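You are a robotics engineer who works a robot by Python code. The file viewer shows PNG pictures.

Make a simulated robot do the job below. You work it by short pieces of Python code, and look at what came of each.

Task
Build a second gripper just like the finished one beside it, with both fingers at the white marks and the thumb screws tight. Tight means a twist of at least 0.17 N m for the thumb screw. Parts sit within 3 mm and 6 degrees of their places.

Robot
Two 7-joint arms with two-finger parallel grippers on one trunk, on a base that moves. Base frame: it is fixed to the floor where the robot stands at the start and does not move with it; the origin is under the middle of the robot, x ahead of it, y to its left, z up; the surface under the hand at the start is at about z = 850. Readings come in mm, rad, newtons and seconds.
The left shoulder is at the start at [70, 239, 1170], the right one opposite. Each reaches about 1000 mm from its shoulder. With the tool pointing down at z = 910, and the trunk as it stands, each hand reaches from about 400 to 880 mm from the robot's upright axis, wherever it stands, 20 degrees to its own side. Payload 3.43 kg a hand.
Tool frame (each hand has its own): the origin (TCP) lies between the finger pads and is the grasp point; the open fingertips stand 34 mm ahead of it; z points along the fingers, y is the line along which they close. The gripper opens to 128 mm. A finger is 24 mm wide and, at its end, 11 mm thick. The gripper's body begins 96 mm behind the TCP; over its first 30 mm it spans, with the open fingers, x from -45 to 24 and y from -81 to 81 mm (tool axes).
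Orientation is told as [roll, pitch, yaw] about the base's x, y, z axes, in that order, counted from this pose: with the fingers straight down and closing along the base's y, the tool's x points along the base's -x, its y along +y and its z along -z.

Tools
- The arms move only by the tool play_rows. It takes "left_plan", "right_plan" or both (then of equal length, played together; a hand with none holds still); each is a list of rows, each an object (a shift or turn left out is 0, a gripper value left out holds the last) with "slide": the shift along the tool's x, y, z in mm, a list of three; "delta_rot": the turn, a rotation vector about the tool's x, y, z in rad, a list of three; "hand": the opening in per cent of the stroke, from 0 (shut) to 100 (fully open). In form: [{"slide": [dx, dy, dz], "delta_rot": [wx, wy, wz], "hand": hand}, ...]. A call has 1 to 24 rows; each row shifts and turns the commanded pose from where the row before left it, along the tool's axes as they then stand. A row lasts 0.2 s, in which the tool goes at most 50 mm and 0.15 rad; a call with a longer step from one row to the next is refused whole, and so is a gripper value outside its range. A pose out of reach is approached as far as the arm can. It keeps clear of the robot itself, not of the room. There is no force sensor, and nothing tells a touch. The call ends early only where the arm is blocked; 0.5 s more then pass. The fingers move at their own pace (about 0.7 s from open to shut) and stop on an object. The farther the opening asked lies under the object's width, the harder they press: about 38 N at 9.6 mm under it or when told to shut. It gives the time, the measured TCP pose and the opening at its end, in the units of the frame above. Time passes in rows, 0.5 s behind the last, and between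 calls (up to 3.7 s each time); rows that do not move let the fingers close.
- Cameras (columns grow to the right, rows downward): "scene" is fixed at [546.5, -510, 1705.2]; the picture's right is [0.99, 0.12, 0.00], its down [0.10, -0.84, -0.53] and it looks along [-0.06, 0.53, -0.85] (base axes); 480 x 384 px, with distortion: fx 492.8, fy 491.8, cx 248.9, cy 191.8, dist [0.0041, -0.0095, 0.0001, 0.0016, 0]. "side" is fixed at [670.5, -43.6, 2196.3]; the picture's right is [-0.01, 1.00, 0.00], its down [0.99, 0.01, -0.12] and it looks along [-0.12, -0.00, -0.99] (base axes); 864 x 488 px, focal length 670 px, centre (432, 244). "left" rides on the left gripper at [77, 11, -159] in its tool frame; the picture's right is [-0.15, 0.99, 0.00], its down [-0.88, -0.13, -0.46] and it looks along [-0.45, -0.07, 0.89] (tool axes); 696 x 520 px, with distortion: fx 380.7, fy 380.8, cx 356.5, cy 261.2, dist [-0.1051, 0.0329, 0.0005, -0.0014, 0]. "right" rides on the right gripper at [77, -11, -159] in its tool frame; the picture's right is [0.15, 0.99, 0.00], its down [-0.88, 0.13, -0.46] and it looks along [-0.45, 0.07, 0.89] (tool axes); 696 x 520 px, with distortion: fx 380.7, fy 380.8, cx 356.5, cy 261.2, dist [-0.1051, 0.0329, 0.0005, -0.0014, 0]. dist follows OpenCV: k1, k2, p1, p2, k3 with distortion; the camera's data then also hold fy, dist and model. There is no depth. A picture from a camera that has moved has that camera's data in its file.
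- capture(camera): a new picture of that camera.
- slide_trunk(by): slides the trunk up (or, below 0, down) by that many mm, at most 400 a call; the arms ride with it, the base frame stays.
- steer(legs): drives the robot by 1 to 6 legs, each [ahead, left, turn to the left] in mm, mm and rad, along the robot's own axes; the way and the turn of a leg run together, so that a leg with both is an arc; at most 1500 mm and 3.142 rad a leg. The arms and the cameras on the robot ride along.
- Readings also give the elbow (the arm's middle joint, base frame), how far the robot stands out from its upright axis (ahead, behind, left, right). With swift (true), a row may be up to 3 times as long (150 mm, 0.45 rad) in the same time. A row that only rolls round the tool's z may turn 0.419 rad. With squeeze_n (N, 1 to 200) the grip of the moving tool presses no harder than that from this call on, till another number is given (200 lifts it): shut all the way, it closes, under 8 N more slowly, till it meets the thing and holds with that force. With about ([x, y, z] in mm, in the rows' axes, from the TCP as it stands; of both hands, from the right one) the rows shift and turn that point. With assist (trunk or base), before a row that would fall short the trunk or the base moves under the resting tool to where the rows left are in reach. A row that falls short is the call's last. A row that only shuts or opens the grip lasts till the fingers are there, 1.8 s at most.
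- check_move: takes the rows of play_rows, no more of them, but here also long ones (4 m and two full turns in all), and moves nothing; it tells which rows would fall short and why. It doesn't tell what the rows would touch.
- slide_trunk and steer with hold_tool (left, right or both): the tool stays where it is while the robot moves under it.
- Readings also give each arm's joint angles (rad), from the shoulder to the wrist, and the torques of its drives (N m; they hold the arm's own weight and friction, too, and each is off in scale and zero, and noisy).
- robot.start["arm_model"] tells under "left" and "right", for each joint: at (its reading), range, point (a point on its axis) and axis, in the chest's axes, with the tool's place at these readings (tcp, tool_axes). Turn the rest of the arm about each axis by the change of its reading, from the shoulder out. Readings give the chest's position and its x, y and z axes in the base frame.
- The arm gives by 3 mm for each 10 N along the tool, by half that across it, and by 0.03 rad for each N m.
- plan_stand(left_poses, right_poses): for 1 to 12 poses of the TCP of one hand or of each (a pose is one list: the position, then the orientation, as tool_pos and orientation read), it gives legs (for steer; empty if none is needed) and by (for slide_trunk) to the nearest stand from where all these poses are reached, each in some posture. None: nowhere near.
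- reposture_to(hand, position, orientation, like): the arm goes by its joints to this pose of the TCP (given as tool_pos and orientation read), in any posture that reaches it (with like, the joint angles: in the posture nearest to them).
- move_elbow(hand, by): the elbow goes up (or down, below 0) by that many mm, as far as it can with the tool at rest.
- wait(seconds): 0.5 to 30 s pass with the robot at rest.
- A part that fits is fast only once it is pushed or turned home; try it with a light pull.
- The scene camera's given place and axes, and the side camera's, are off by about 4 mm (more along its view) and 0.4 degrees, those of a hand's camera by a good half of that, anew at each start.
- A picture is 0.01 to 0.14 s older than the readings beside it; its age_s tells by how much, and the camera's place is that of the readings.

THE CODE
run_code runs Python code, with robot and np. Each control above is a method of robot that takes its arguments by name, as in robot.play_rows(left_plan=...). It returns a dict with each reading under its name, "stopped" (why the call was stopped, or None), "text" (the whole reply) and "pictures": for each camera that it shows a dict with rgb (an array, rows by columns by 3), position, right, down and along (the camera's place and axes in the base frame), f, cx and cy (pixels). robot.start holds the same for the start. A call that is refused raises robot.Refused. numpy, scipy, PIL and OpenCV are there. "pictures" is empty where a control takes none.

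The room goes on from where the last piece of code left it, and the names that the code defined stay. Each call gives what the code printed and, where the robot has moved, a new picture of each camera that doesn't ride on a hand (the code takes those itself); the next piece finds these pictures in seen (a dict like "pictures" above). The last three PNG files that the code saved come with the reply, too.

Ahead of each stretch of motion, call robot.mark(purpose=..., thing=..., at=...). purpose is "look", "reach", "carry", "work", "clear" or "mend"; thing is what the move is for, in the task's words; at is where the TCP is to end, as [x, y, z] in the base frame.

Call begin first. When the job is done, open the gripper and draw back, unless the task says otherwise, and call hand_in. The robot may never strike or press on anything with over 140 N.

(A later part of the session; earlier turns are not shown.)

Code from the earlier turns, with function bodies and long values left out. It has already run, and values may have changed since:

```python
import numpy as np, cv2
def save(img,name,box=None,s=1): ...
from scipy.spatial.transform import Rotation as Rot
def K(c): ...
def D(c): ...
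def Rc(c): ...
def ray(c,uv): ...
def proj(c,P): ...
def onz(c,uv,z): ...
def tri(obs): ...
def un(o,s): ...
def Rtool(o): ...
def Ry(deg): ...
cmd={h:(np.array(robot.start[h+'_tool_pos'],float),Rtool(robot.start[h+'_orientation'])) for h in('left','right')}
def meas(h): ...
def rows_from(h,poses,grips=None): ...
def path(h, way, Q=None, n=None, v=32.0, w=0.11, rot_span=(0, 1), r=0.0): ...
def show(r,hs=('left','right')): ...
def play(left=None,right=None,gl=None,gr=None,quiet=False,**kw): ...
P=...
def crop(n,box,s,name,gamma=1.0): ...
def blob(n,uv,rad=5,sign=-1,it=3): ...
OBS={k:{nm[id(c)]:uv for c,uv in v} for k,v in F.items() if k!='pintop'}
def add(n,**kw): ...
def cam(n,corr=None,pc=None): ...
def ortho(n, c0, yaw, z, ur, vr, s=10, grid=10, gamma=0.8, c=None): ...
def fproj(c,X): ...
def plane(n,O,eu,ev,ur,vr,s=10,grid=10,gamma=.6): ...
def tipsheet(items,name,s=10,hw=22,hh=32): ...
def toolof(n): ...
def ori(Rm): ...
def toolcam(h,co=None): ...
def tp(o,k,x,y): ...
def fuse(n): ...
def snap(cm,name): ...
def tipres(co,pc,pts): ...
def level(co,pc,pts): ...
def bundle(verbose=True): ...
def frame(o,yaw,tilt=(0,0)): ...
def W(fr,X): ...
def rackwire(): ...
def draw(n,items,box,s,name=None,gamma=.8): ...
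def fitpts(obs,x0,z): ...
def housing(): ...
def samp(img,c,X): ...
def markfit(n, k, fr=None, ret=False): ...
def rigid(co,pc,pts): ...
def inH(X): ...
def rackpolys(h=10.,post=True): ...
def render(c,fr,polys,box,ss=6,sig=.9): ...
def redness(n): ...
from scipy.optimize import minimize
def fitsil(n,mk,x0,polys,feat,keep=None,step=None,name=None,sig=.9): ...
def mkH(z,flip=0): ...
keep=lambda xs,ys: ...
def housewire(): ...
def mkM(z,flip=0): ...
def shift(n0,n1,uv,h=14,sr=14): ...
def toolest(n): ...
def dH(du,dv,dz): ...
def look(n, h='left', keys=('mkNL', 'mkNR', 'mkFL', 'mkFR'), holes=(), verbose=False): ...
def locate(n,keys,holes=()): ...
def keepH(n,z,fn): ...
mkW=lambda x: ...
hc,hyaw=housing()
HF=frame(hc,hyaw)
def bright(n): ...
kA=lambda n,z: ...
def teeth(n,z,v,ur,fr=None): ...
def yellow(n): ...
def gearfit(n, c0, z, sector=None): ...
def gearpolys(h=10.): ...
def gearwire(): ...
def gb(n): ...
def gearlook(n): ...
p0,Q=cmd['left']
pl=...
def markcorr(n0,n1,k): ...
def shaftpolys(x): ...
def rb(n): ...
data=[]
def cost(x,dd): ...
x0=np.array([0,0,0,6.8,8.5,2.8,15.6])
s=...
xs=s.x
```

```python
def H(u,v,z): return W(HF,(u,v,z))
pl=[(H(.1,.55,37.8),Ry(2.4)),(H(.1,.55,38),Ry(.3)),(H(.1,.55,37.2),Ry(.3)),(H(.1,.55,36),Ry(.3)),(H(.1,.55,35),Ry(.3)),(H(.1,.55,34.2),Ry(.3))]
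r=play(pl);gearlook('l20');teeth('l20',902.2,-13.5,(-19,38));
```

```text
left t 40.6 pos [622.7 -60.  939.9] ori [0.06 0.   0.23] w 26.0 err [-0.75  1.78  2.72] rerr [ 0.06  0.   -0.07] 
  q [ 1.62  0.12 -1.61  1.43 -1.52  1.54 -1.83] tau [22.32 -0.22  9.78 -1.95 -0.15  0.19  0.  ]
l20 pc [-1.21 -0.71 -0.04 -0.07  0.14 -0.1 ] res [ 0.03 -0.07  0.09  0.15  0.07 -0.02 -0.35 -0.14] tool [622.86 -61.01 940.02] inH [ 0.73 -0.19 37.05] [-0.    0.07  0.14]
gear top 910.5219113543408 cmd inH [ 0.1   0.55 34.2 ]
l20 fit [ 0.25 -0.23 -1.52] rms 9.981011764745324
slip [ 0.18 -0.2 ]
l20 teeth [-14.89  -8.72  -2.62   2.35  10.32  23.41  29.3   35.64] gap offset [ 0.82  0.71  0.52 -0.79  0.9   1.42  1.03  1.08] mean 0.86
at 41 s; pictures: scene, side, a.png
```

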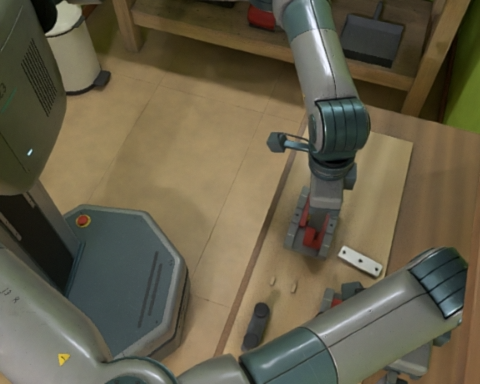

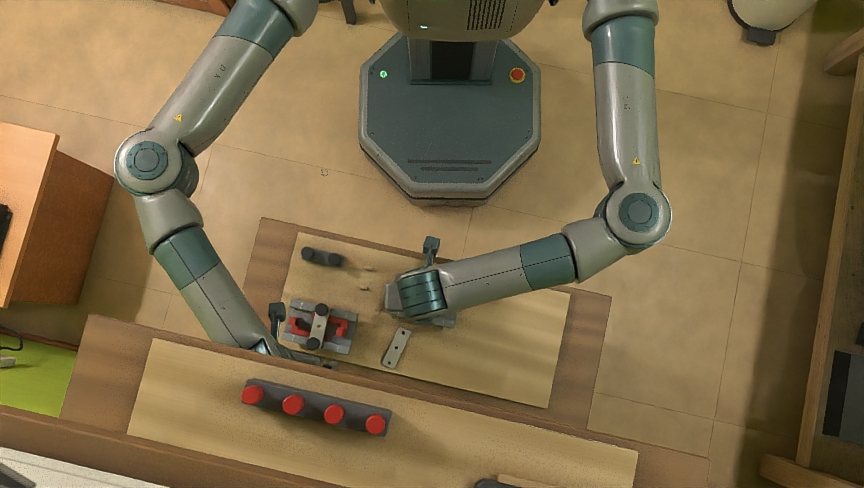

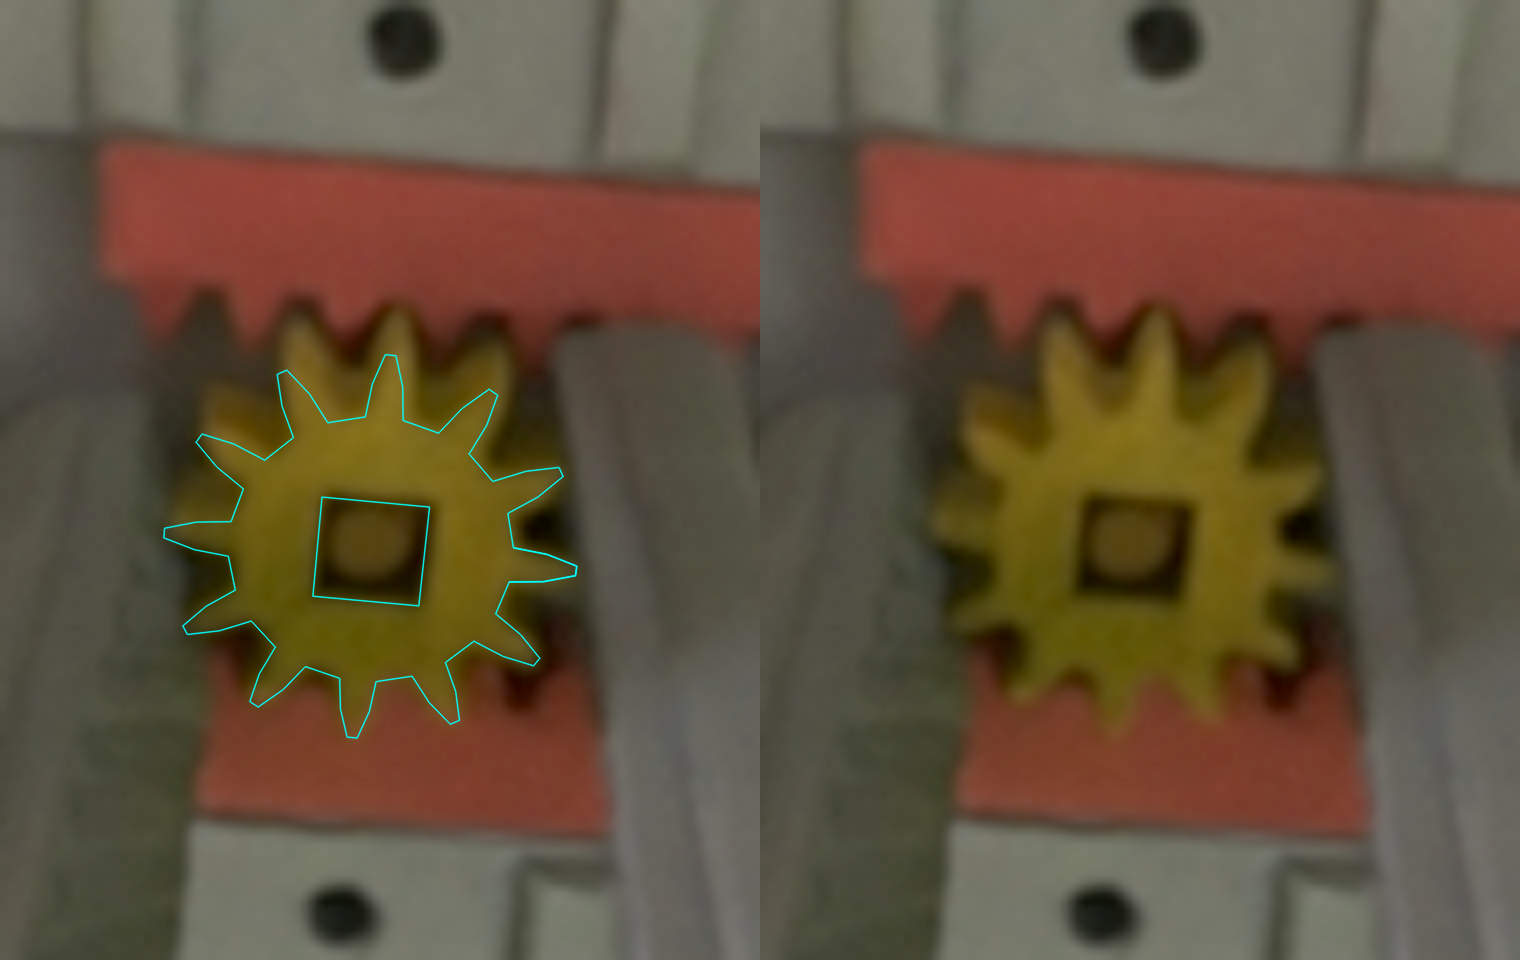

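```python
pl=[(H(.1,.9,37.4),Ry(1.6)),(H(.1,1.2,37),Ry(2.3)),(H(.1,1.2,35.8),Ry(2.3))]
for k in range(1,9):
    a=2*np.pi*k/7;rr=.55 if k<8 else 0
    pl.append((H(.1+rr*np.sin(a),1.15+rr*np.cos(a),35.2),Ry(2.3)))
pl.append((H(.1,1.0,34.2),Ry(2.3)))
r=play(pl);gearlook('l21');teeth('l21',902.2,-13.5,(-19,38));
```

```text
left t 43.2 pos [622.9 -60.4 939.6] ori [ 0.   -0.11  2.41] w 26.0 err [-0.99  1.47  2.42] rerr [ 0.   -0.11  0.11] 
  q [ 1.62  0.12 -1.61  1.43 -1.52  1.54 -1.79] tau [21.54 -1.22  9.16 -2.53 -0.14 -0.04  0.  ]
l21 pc [-0.5  -0.12  0.17 -0.02  0.06 -0.03] res [-0.04  0.07  0.02 -0.03  0.19  0.08 -0.24 -0.14] tool [623.09 -61.49 939.57] inH [ 0.3   0.14 36.59] [-0.04  0.02  2.37]
gear top 910.0660747321464 cmd inH [ 0.1  1.  34.2]
l21 fit [ 0.11  0.24 -0.95] rms 10.240781900267322
slip [ 0.1  -0.06]
l21 teeth [-14.86  -8.54  -1.22  23.2   29.18  35.56] gap offset [0.85 0.88 1.92 1.21 0.91 1.01] mean 0.96
at 43 s; pictures: scene, side, a.png
```

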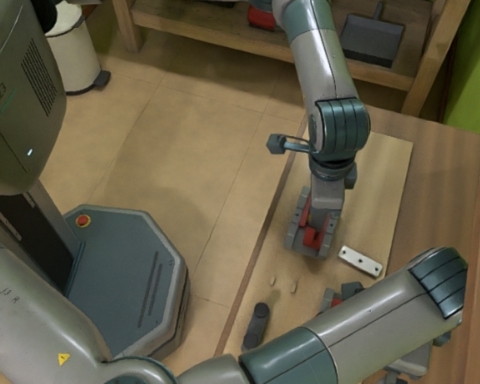

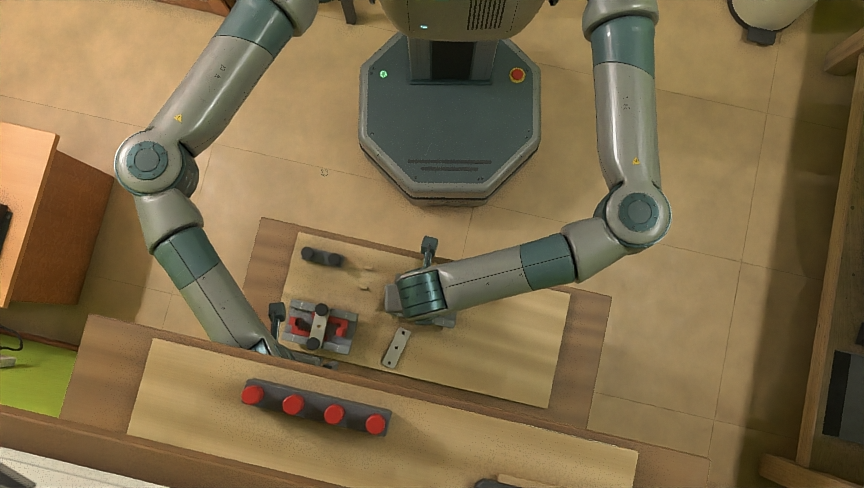

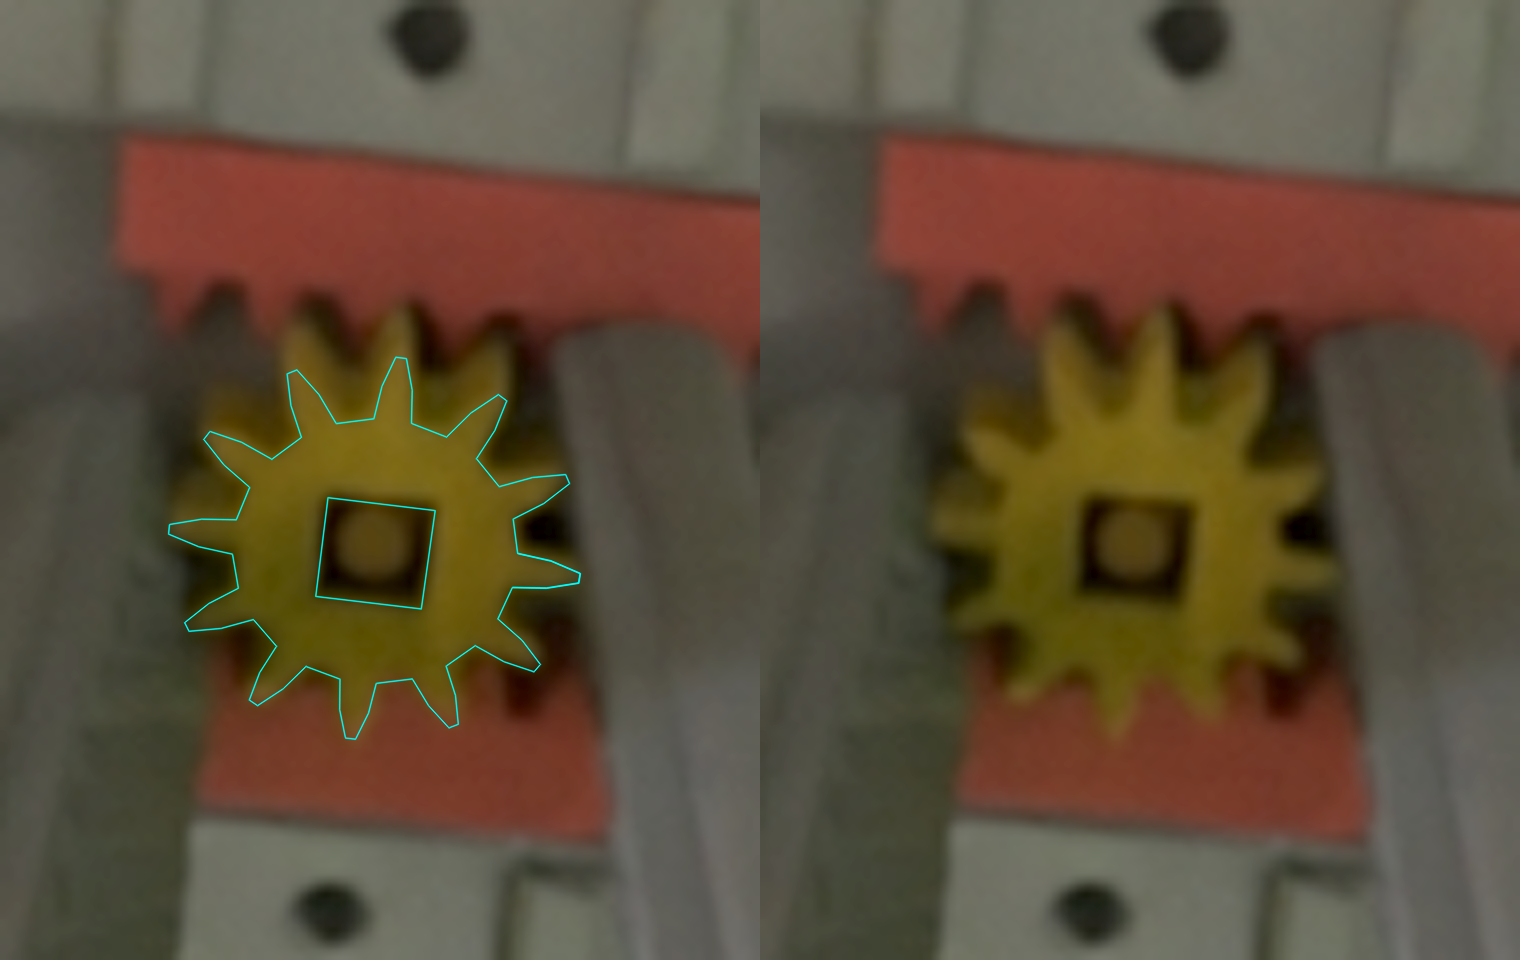

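```python
robot.mark(purpose='work',thing='pinion, pressed onto the shaft',at=[623,-62,936])
pl=[(H(0,1.0,33),Ry(2.3)),(H(0,1.0,31.6),Ry(2.3)),(H(0,1.0,30.2),Ry(2.3))]
r=play(pl);gearlook('l22');teeth('l22',902.2,-13.5,(-19,38));
```

```text
left t 44.0 pos [623.  -60.4 939.6] ori [-0.06  0.    2.41] w 26.0 err [-0.87  1.57  6.42] rerr [-0.06 -0.    0.11] 
  q [ 1.61  0.12 -1.61  1.42 -1.52  1.54 -1.79] tau [19.42 -1.05  7.24 -3.03 -0.9  -0.45 -0.07]
l22 pc [-0.48 -0.16  0.14 -0.02  0.06 -0.04] res [-0.01  0.01  0.01 -0.    0.15  0.08 -0.22 -0.11] tool [623.16 -61.48 939.57] inH [ 0.33  0.21 36.59] [-0.07  0.12  2.36]
gear top 910.0654664331473 cmd inH [-0.   1.  30.2]
l22 fit [ 0.02  0.23 -0.68] rms 10.289372296957067
slip [ 0.11 -0.09]
l22 teeth [-14.81  -8.57  -1.66   4.15  23.12  29.15  35.55] gap offset [0.9  0.85 1.48 1.01 1.13 0.88 0.99] mean 0.99
at 44 s; pictures: scene, side, a.png
```

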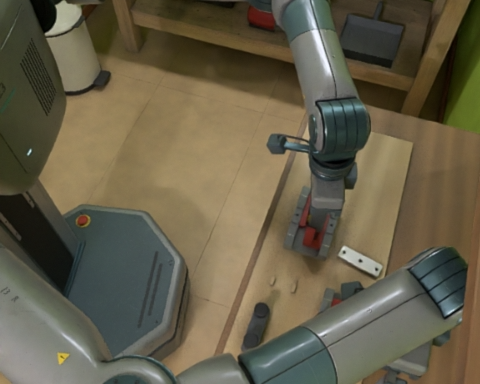

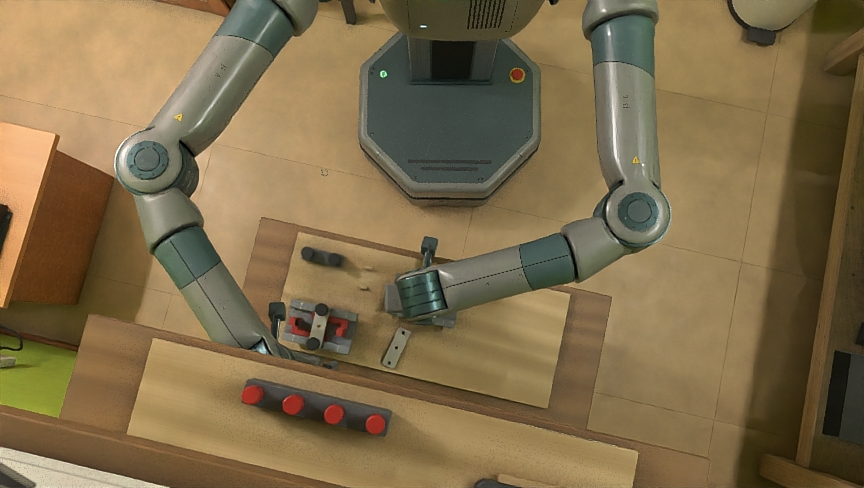

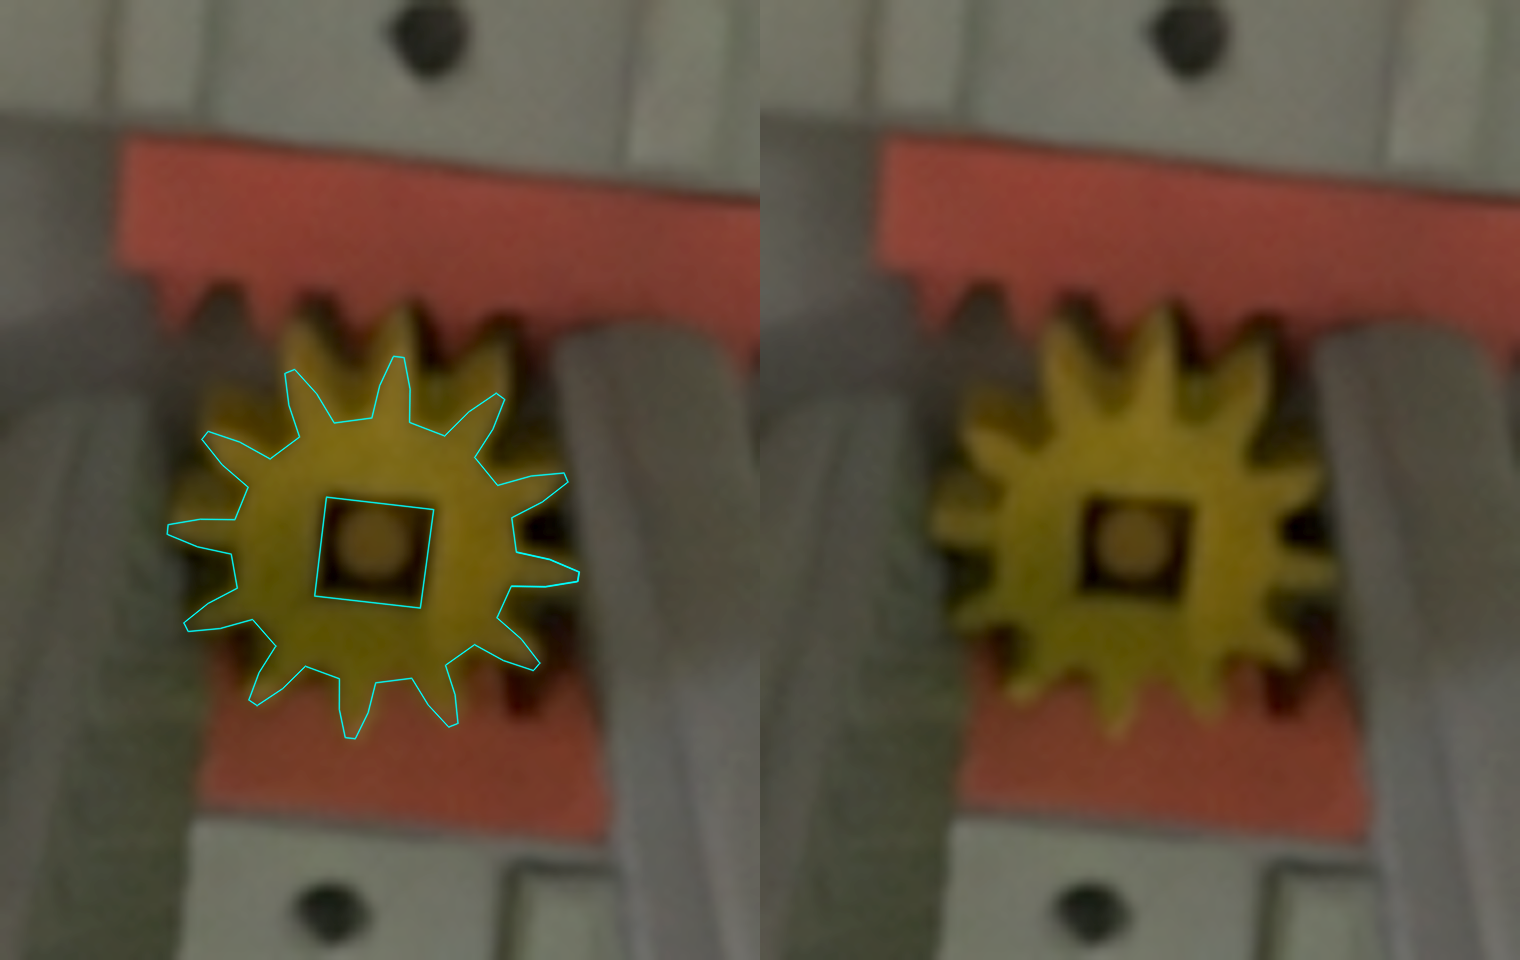

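```python
def oshift(n0,n1,z,ur,vr):
    a=ortho(n0,hc,hyaw,z,ur,vr,10,0).astype(np.float32);b=ortho(n1,hc,hyaw,z,(ur[0]-2,ur[1]+2),(vr[0]-2,vr[1]+2),10,0).astype(np.float32)
    m=cv2.matchTemplate(b,a,cv2.TM_CCOEFF_NORMED);j,i=np.unravel_index(m.argmax(),m.shape);return np.array([i-20,j-20])/10,round(float(m.max()),2)
for n in('l16','l17','l18','l19','l20','l21','l22'):
    print(n,'near heel',oshift('l15',n,902,(33,55),(-22,-11)),'near tip',oshift('l15',n,902,(-23,-12),(-22,-12)),'postB',oshift('l15',n,945,(42,54),(-10,10)),'postA',oshift('l15',n,945,(-54,-42),(-10,10)))
save(np.vstack([ortho(n,hc,hyaw,902,(-70,70),(-42,42),8,10,.6) for n in('l15','l22')]),'a.png')
crop('l22',(200,120,500,330),5.2,'b.png',.6)
```

```text
l16 near heel (array([ 0. , -0.1]), 0.97) near tip (array([-0.1,  0. ]), 0.95) postB (array([0.1, 0. ]), 0.99) postA (array([-0.2, -0.2]), 0.97)
l17 near heel (array([0., 0.]), 0.98) near tip (array([0., 0.]), 0.98) postB (array([0., 0.]), 0.99) postA (array([0., 0.]), 0.97)
l18 near heel (array([ 0. , -0.2]), 0.98) near tip (array([-0.3,  0. ]), 0.97) postB (array([0. , 0.1]), 0.99) postA (array([-0.3,  0. ]), 0.98)
l19 near heel (array([-0.1, -0.1]), 0.98) near tip (array([-0.2,  0. ]), 0.97) postB (array([-0.2,  0.1]), 0.99) postA (array([-0.3, -0.1]), 0.96)
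l20 near heel (array([0.4, 0.1]), 0.97) near tip (array([0.4, 0. ]), 0.96) postB (array([0.4, 0.2]), 0.99) postA (array([ 0.3, -0.1]), 0.97)
l21 near heel (array([0.3, 0.1]), 0.97) near tip (array([0.3, 0. ]), 0.97) postB (array([0.2, 0.2]), 0.98) postA (array([ 0.1, -0.4]), 0.98)
l22 near heel (array([0.3, 0.1]), 0.97) near tip (array([0.3, 0. ]), 0.97) postB (array([0.3, 0.2]), 0.98) postA (array([ 0.1, -0.3]), 0.97)
at 44 s; pictures: a.png, b.png
```

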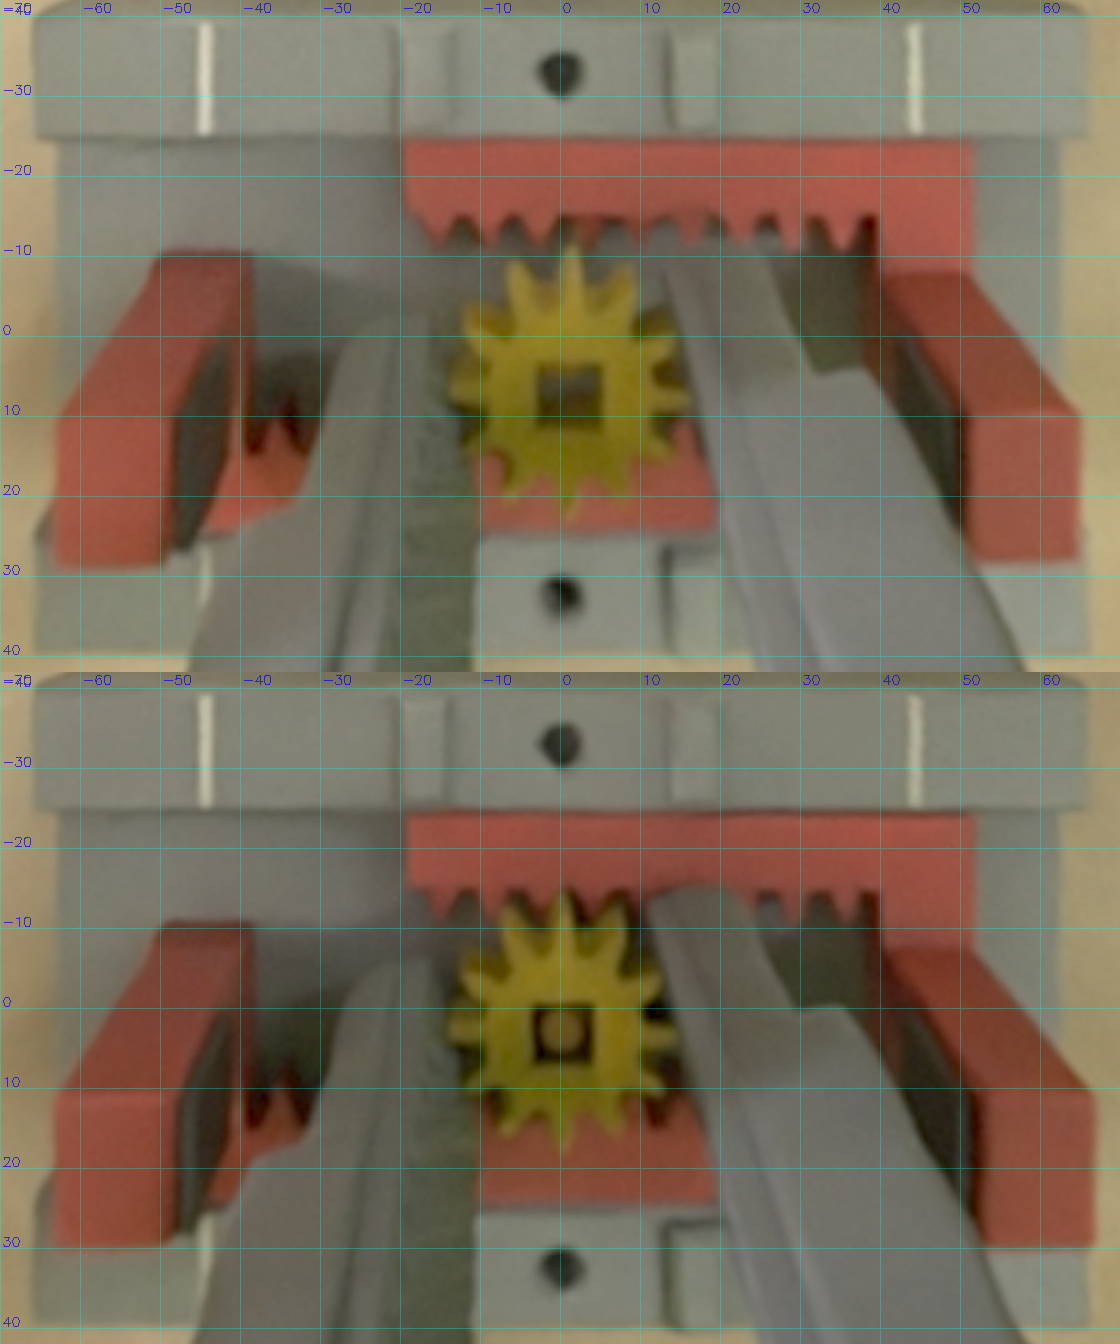

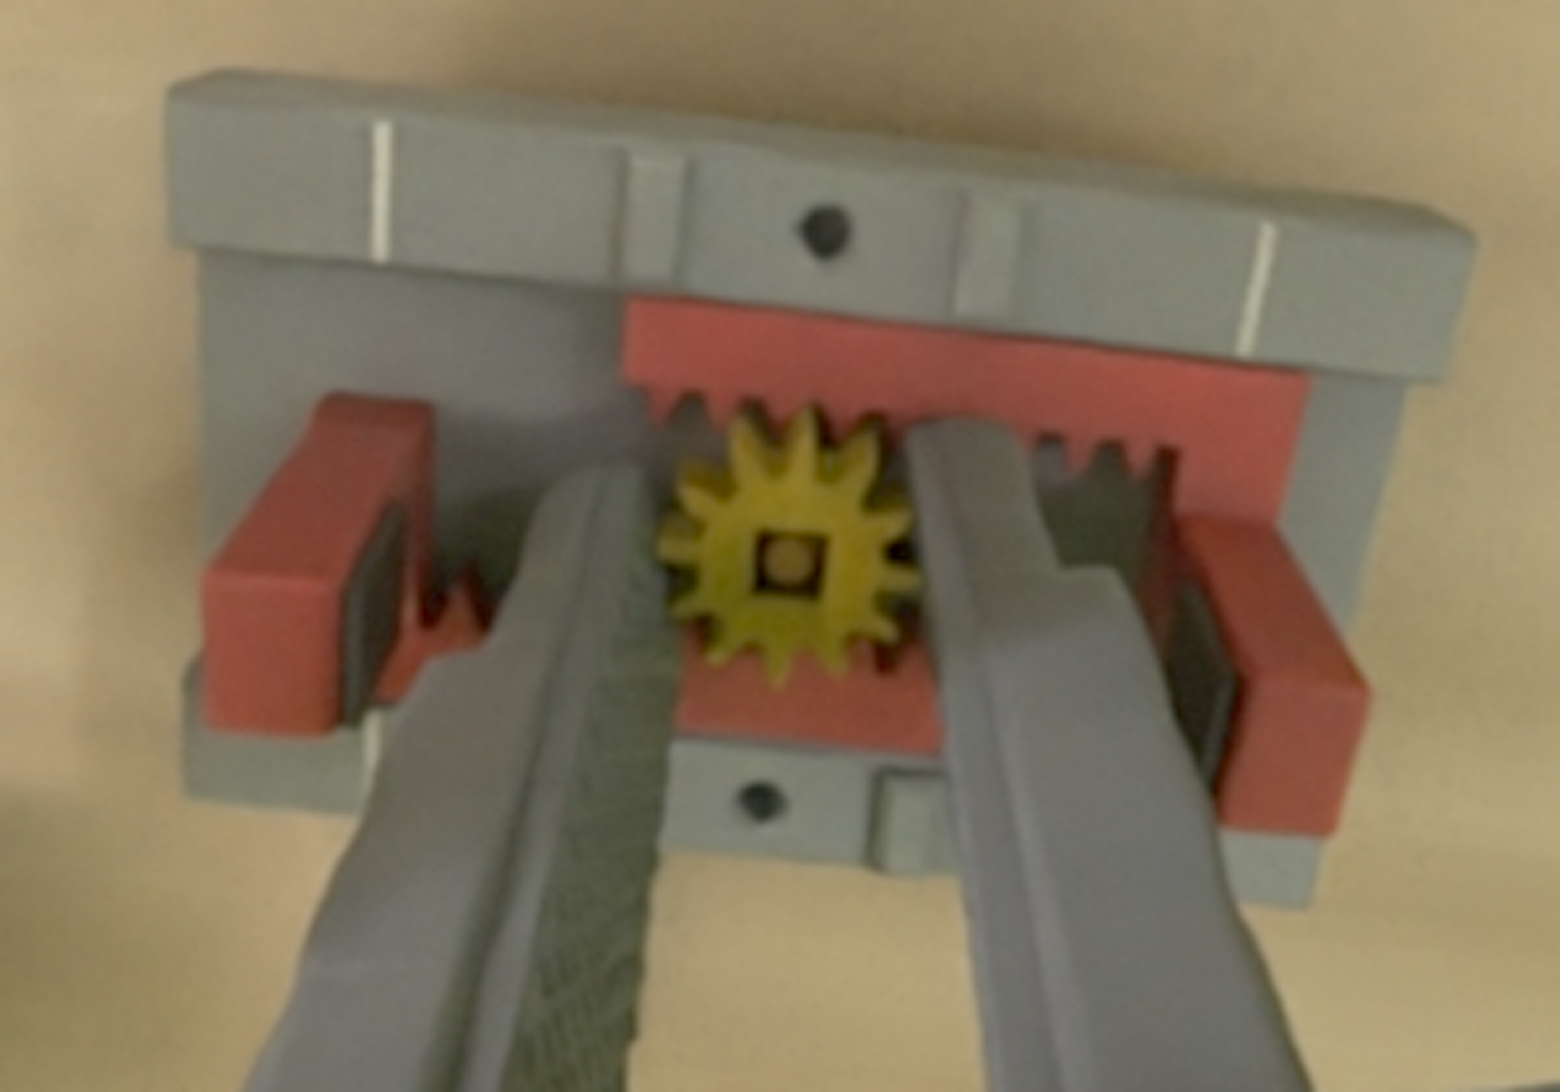

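```python
robot.mark(purpose='clear',thing='pinion',at=[623,-62,940])
pl=[(H(0,.8,33),Ry(2.2)),(H(0,.5,35.4),Ry(2.1)),(H(0,.45,36.2),Ry(2.0)),(H(0,.45,36.2),Ry(2.0)),(H(0,.45,36.2),Ry(2.0))]
r=play(pl,gl=[None]*4+[32])
look('l23',keys=('mkNL','mkNR'),holes=('holeN','holeF'))
crop('l23',(200,120,500,330),5.2,'b.png',.6)
```

```text
left t 45.5 pos [623.2 -59.5 939.7] ori [0.06 0.23 2.06] w 32.3 err [-0.13  2.35  0.52] rerr [0.05 0.23 0.06] 
  q [ 1.62  0.12 -1.61  1.43 -1.52  1.54 -1.8 ] tau [24.77 -1.66 11.67 -2.53  0.09  0.08  0.05]
l23 pc [-0.63 -0.17  0.19 -0.04  0.08 -0.07] res [-0.06 -0.06  0.17 -0.08  0.16  0.4  -0.38 -0.31] tool [623.31 -60.77 939.64] inH [ 1.06  0.2  36.66] [0.01 0.28 1.97]
at 46 s; pictures: scene, side, b.png
```

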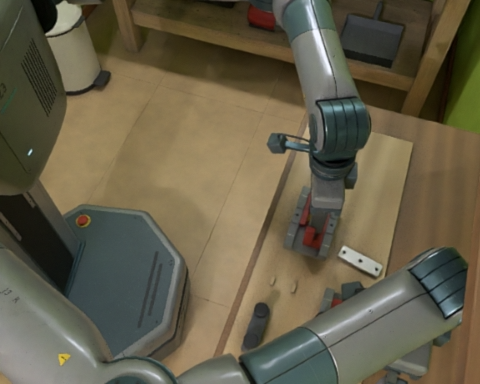

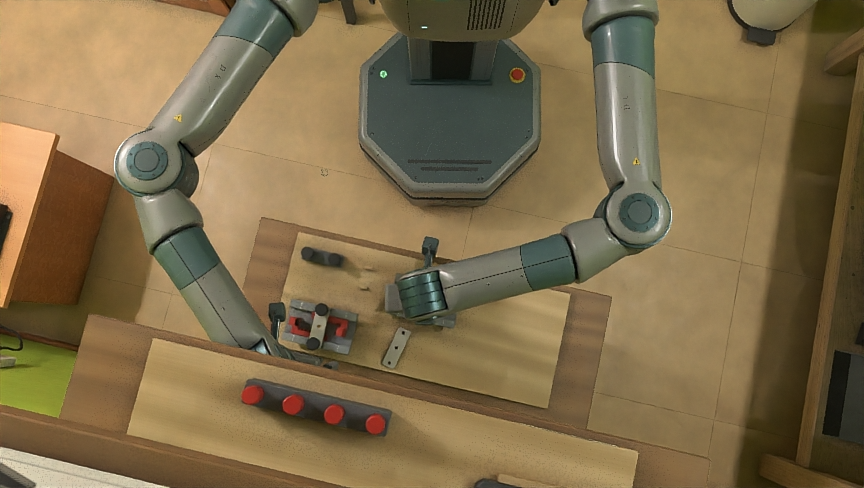

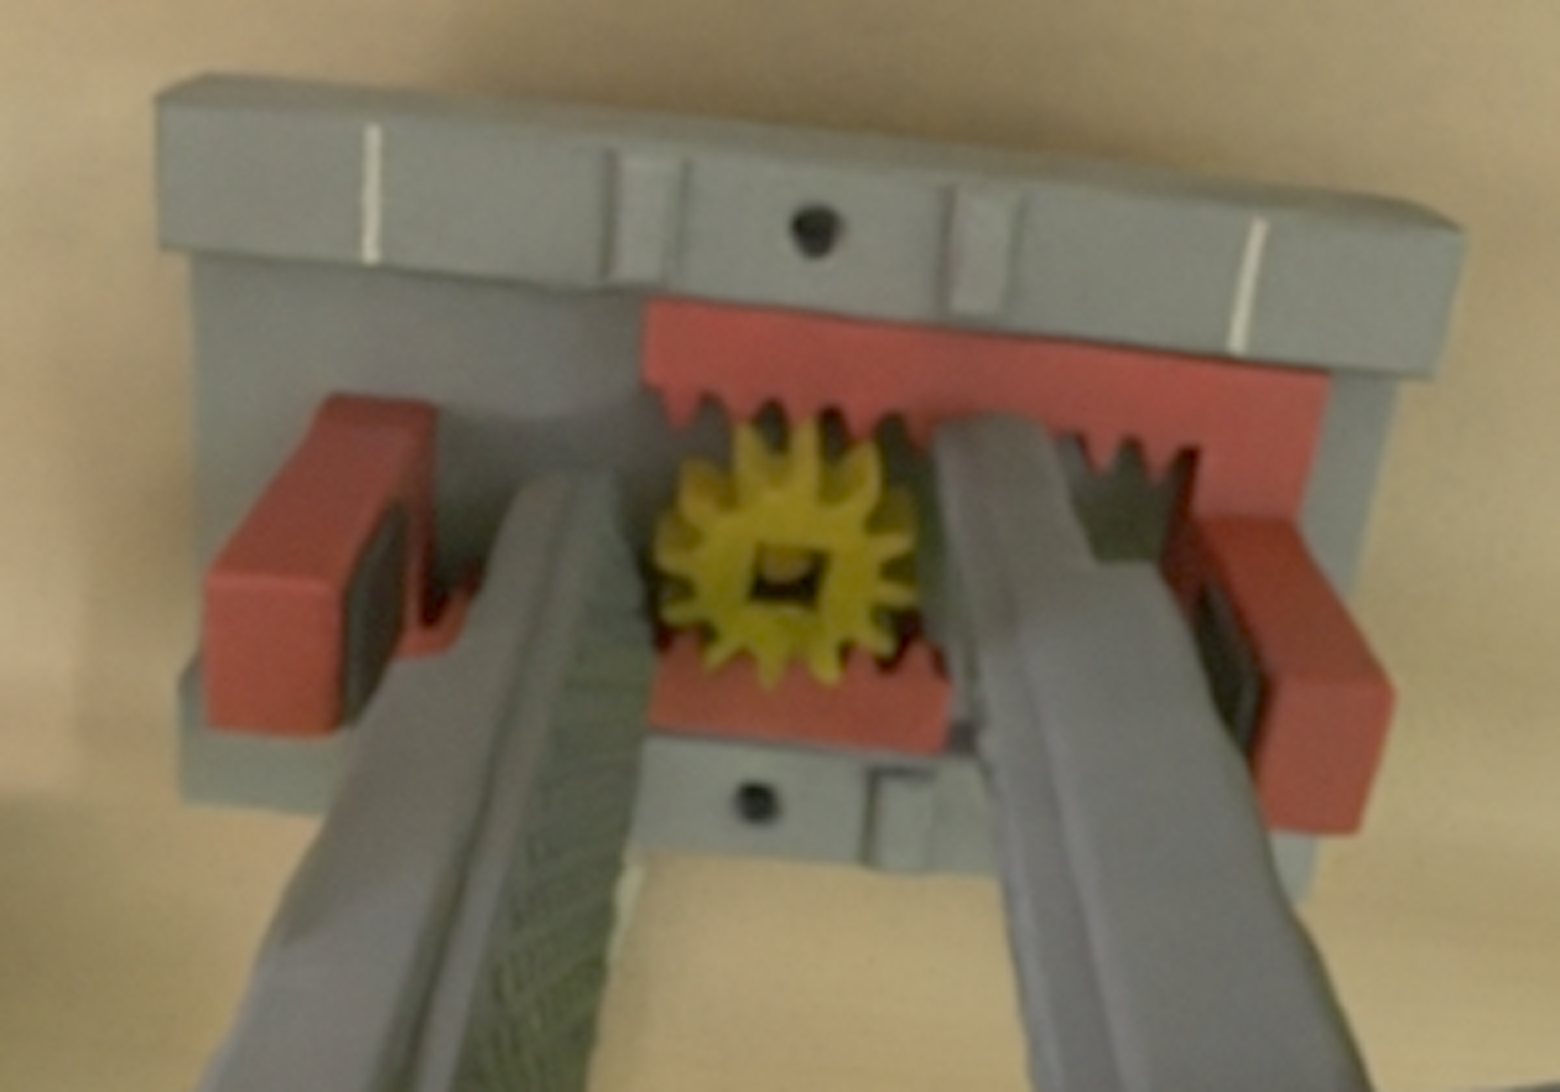

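```python
def oshift(n0,n1,z,ur,vr,m_=5):
    a=ortho(n0,hc,hyaw,z,ur,vr,10,0).astype(np.float32);b=ortho(n1,hc,hyaw,z,(ur[0]-m_,ur[1]+m_),(vr[0]-2,vr[1]+2),10,0).astype(np.float32)
    m=cv2.matchTemplate(b,a,cv2.TM_CCOEFF_NORMED);j,i=np.unravel_index(m.argmax(),m.shape);return np.array([i-10*m_,j-20])/10,round(float(m.max()),2)
def racks(n): print(n,'(from +0.55,-0.44) near heel',oshift('l15',n,902,(44,55),(-22,-11)),'near tip',oshift('l15',n,902,(-23,-16),(-23,-17)),'postB',oshift('l15',n,945,(44,54),(-10,10)),'postA',oshift('l15',n,945,(-54,-44),(-10,10)))
racks('l23')
save(np.vstack([ortho(n,hc,hyaw,902,(-45,45),(-30,30),12,5,.6) for n in('l22','l23')]),'a.png')
crop('l23',(315,190,390,270),13,'b.png',.6)
```

```text
l23 (from +0.55,-0.44) near heel (array([ 3.4, -1.4]), 0.98) near tip (array([3.3, 1. ]), 0.98) postB (array([3.3, 0.3]), 0.96) postA (array([ 0.7, -0.7]), 0.97)
at 46 s; pictures: a.png, b.png
```

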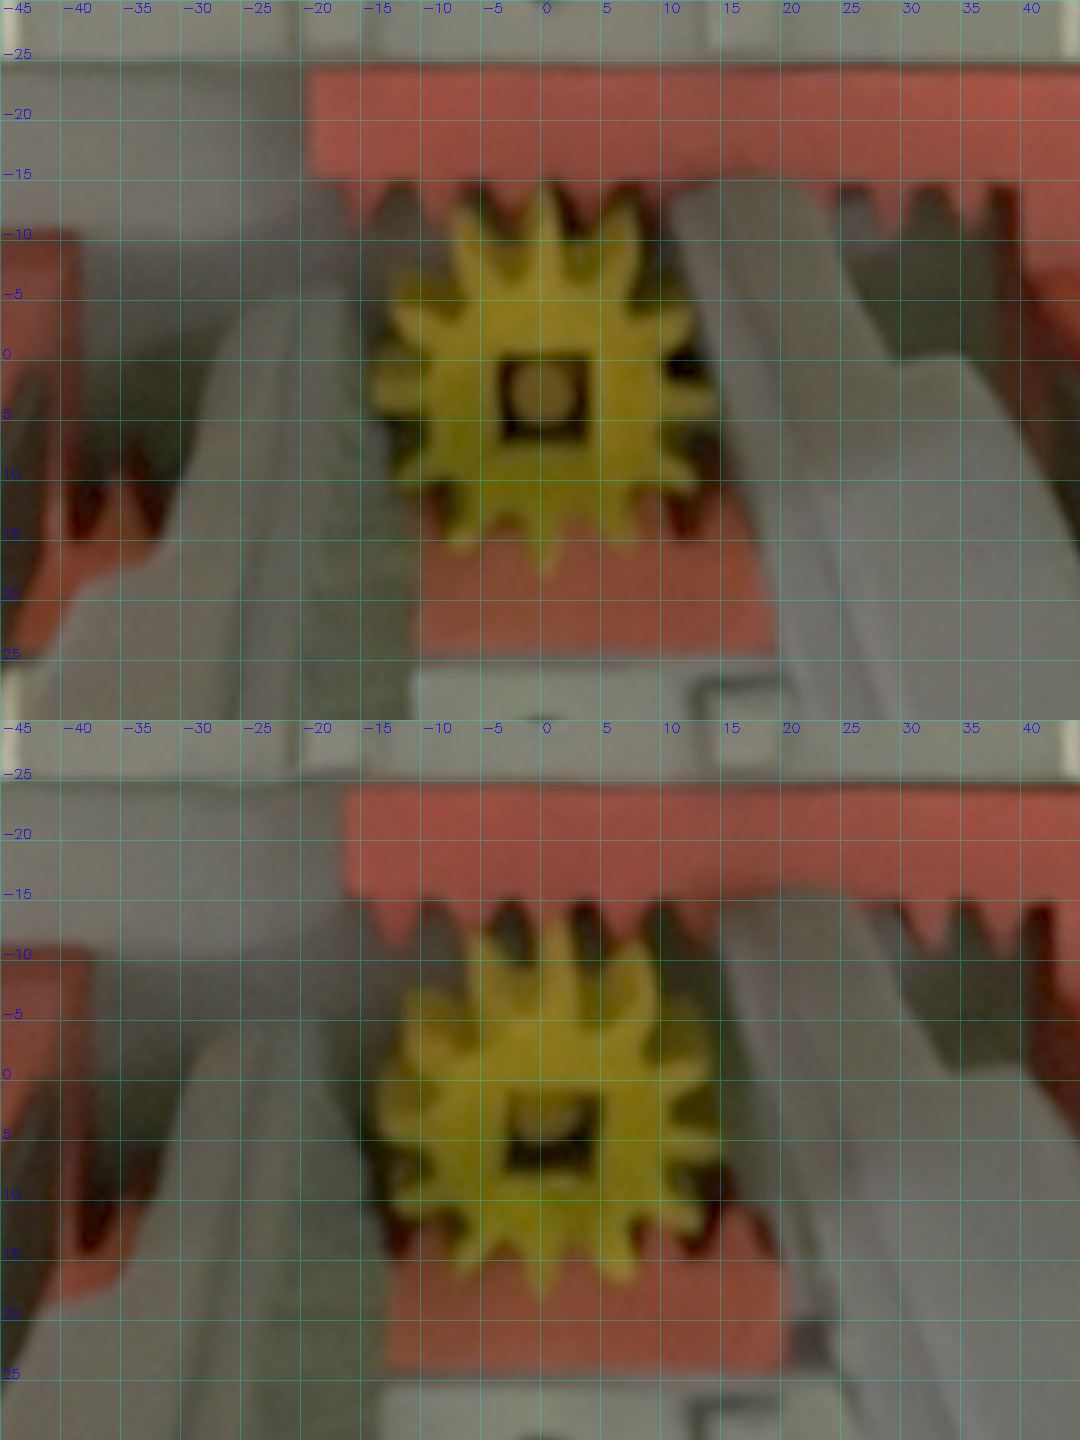

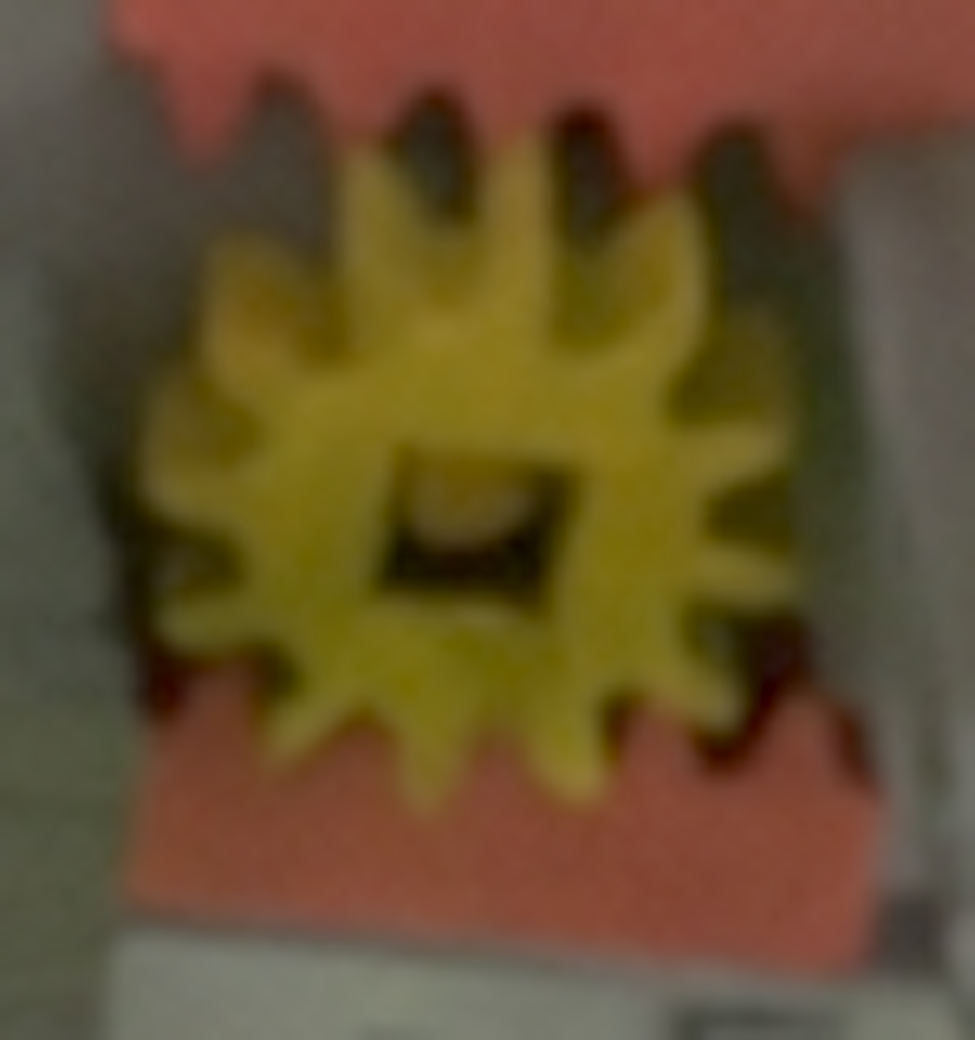

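```python
robot.mark(purpose='mend',thing='near finger (rack), back to its white mark',at=[621,-61,939])
Qr=Rot.from_rotvec(np.radians(-3)*np.array([np.cos(.035),np.sin(.035),0])).as_matrix()@Ry(2.0)
print('tip heights',(Qr@np.array([0,22,37]))[2],(Qr@np.array([0,-22,37]))[2])
def tipat(u,v,z,Q): return H(u,v,z)-np.array([0,0,37])-Q@np.array([0,0,37.]),Q
pl=[(H(0,.45,38.6),Ry(2.0)),tipat(2.0,-1.8,39.5,Qr),tipat(2.0,-1.8,39.0,Qr),tipat(2.0,-1.8,37.4,Qr),tipat(2.0,-1.8,36.3,Qr),tipat(2.0,-1.8,36.3,Qr)]
r=play(pl,gl=[None,37,None,None,None,None])
look('l24',keys=('mkNL','mkNR'),holes=('holeN','holeF'));racks('l24')
crop('l24',(200,120,500,330),5.2,'b.png',.6)
```

```text
tip heights -38.10068381824027 -35.79790175359819
left t 47.3 pos [621.4 -57.  942.2] ori [-3.04 -0.06  2.12] w 37.0 err [-0.09  0.49  2.97] rerr [-0.03 -0.06  0.12] 
  q [ 1.61  0.15 -1.59  1.47 -1.53  1.51 -1.79] tau [23.33 -1.01 10.79 -2.76 -0.09 -0.05 -0.03]
l24 pc [-0.31 -0.38  0.49 -0.05  0.07 -0.09] res [ 0.15  0.09  0.13  0.03  0.12  0.06 -0.49 -0.25] tool [621.3  -57.2  941.26] inH [ 4.12 -2.53 38.28] [-2.96  0.02  1.96]
l24 (from +0.55,-0.44) near heel (array([ 3.2, -1.3]), 0.98) near tip (array([2.9, 0.1]), 0.98) postB (array([ 3.2, -1.3]), 0.82) postA (array([ 1.5, -0.3]), 0.91)
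at 47 s; pictures: scene, side, b.png
```

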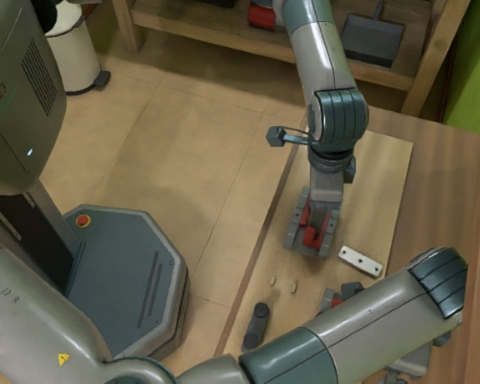

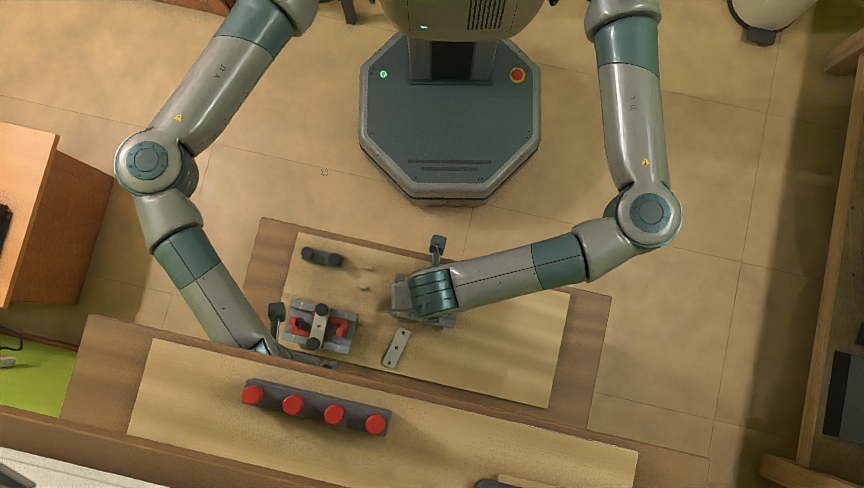

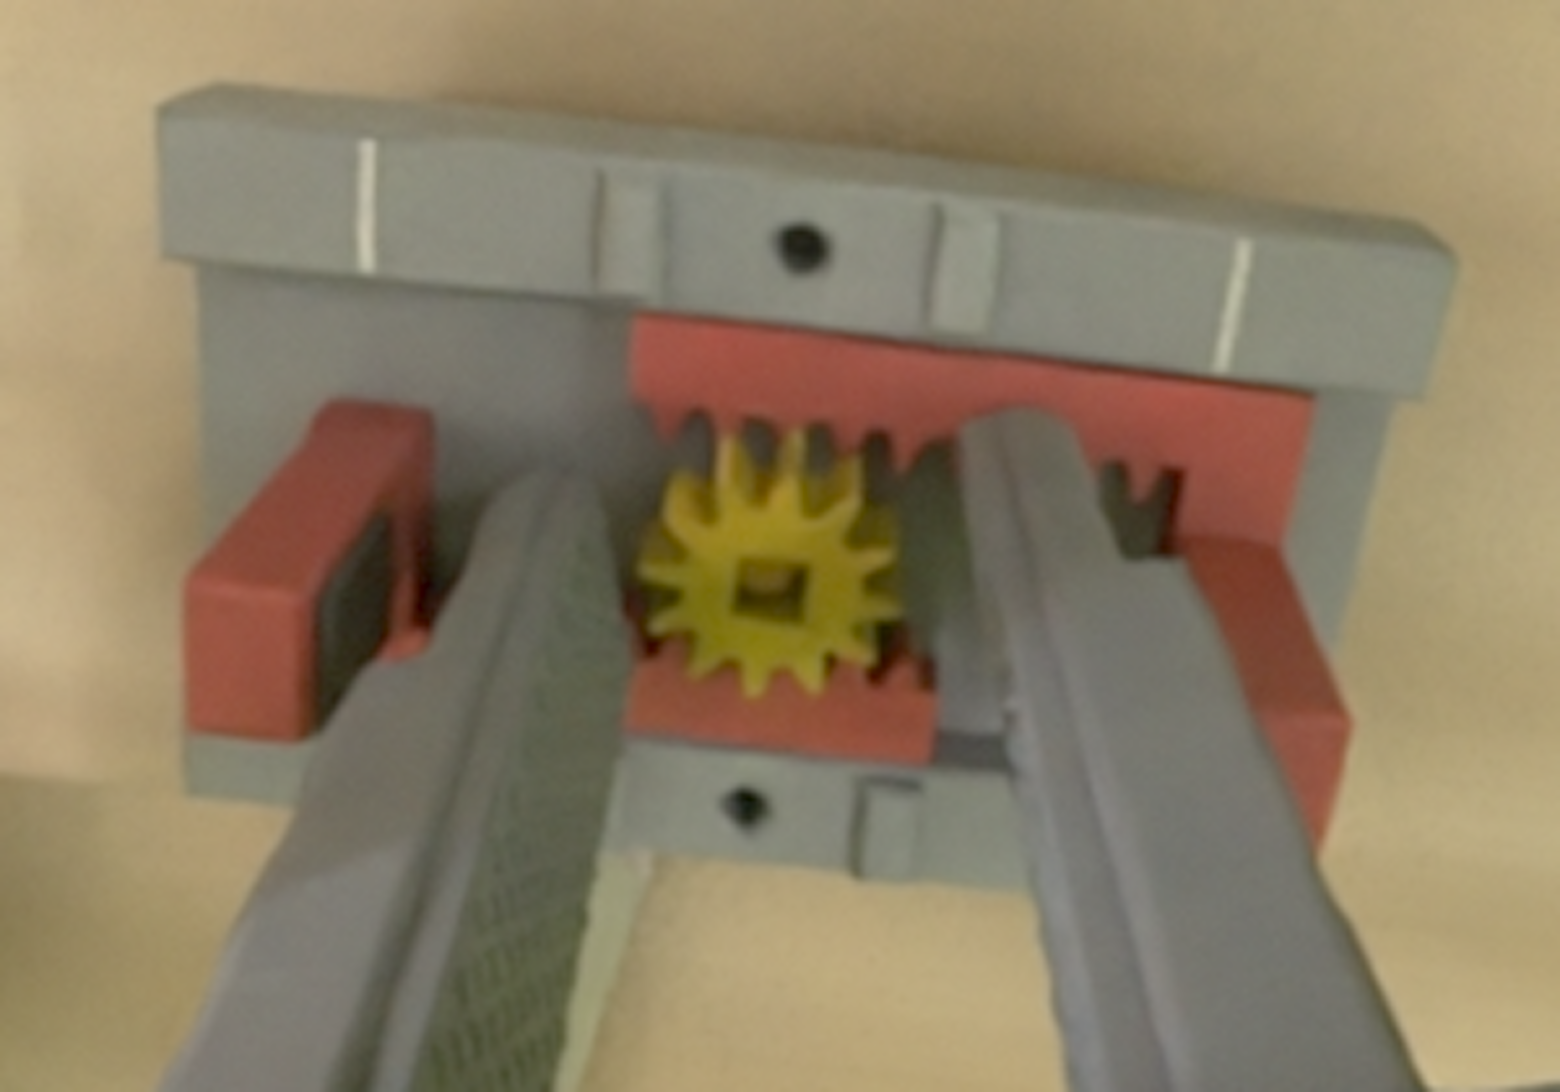

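```python
def edge(n,z,ur,vr,along='u'):
    us=np.arange(ur[0],ur[1],.05);vs=np.arange(vr[0],vr[1],.05 if along=='v' else .3);U,V=np.meshgrid(us,vs)
    I=samp(redness(n),cam(n),W(HF,np.stack([U,V,np.full_like(U,z-HF[0][2])],-1)))
    pr,t=(I.mean(0),us) if along=='u' else (I.mean(1),vs)
    w=(pr-pr.min())/(pr.max()-pr.min());i=np.argmin(np.abs(w-.5));return round(float(t[i]),2)
def ends(n):
    print(n,'near tip',edge(n,902,(-25,-12),(-23,-17)),'near heel',edge(n,902,(46,60),(-23,-12)),'far tip',edge(n,902,(15,25),(17,22)),'far back v',edge(n,902,(0,10),(20,29),'v'))
for n in('l12','l15','l23','l24'): ends(n)
save(ortho('l24',hc,hyaw,902,(-45,60),(-30,30),13,5,.6),'a.png')
```

```text
l12 near tip -19.55 near heel 51.65 far tip 19.55 far back v 23.95
l15 near tip -19.6 near heel 51.65 far tip 19.1 far back v 24.45
l23 near tip -16.3 near heel 55.0 far tip 20.5 far back v 24.3
l24 near tip -16.5 near heel 54.8 far tip 20.5 far back v 24.55
at 47 s; pictures: a.png
```

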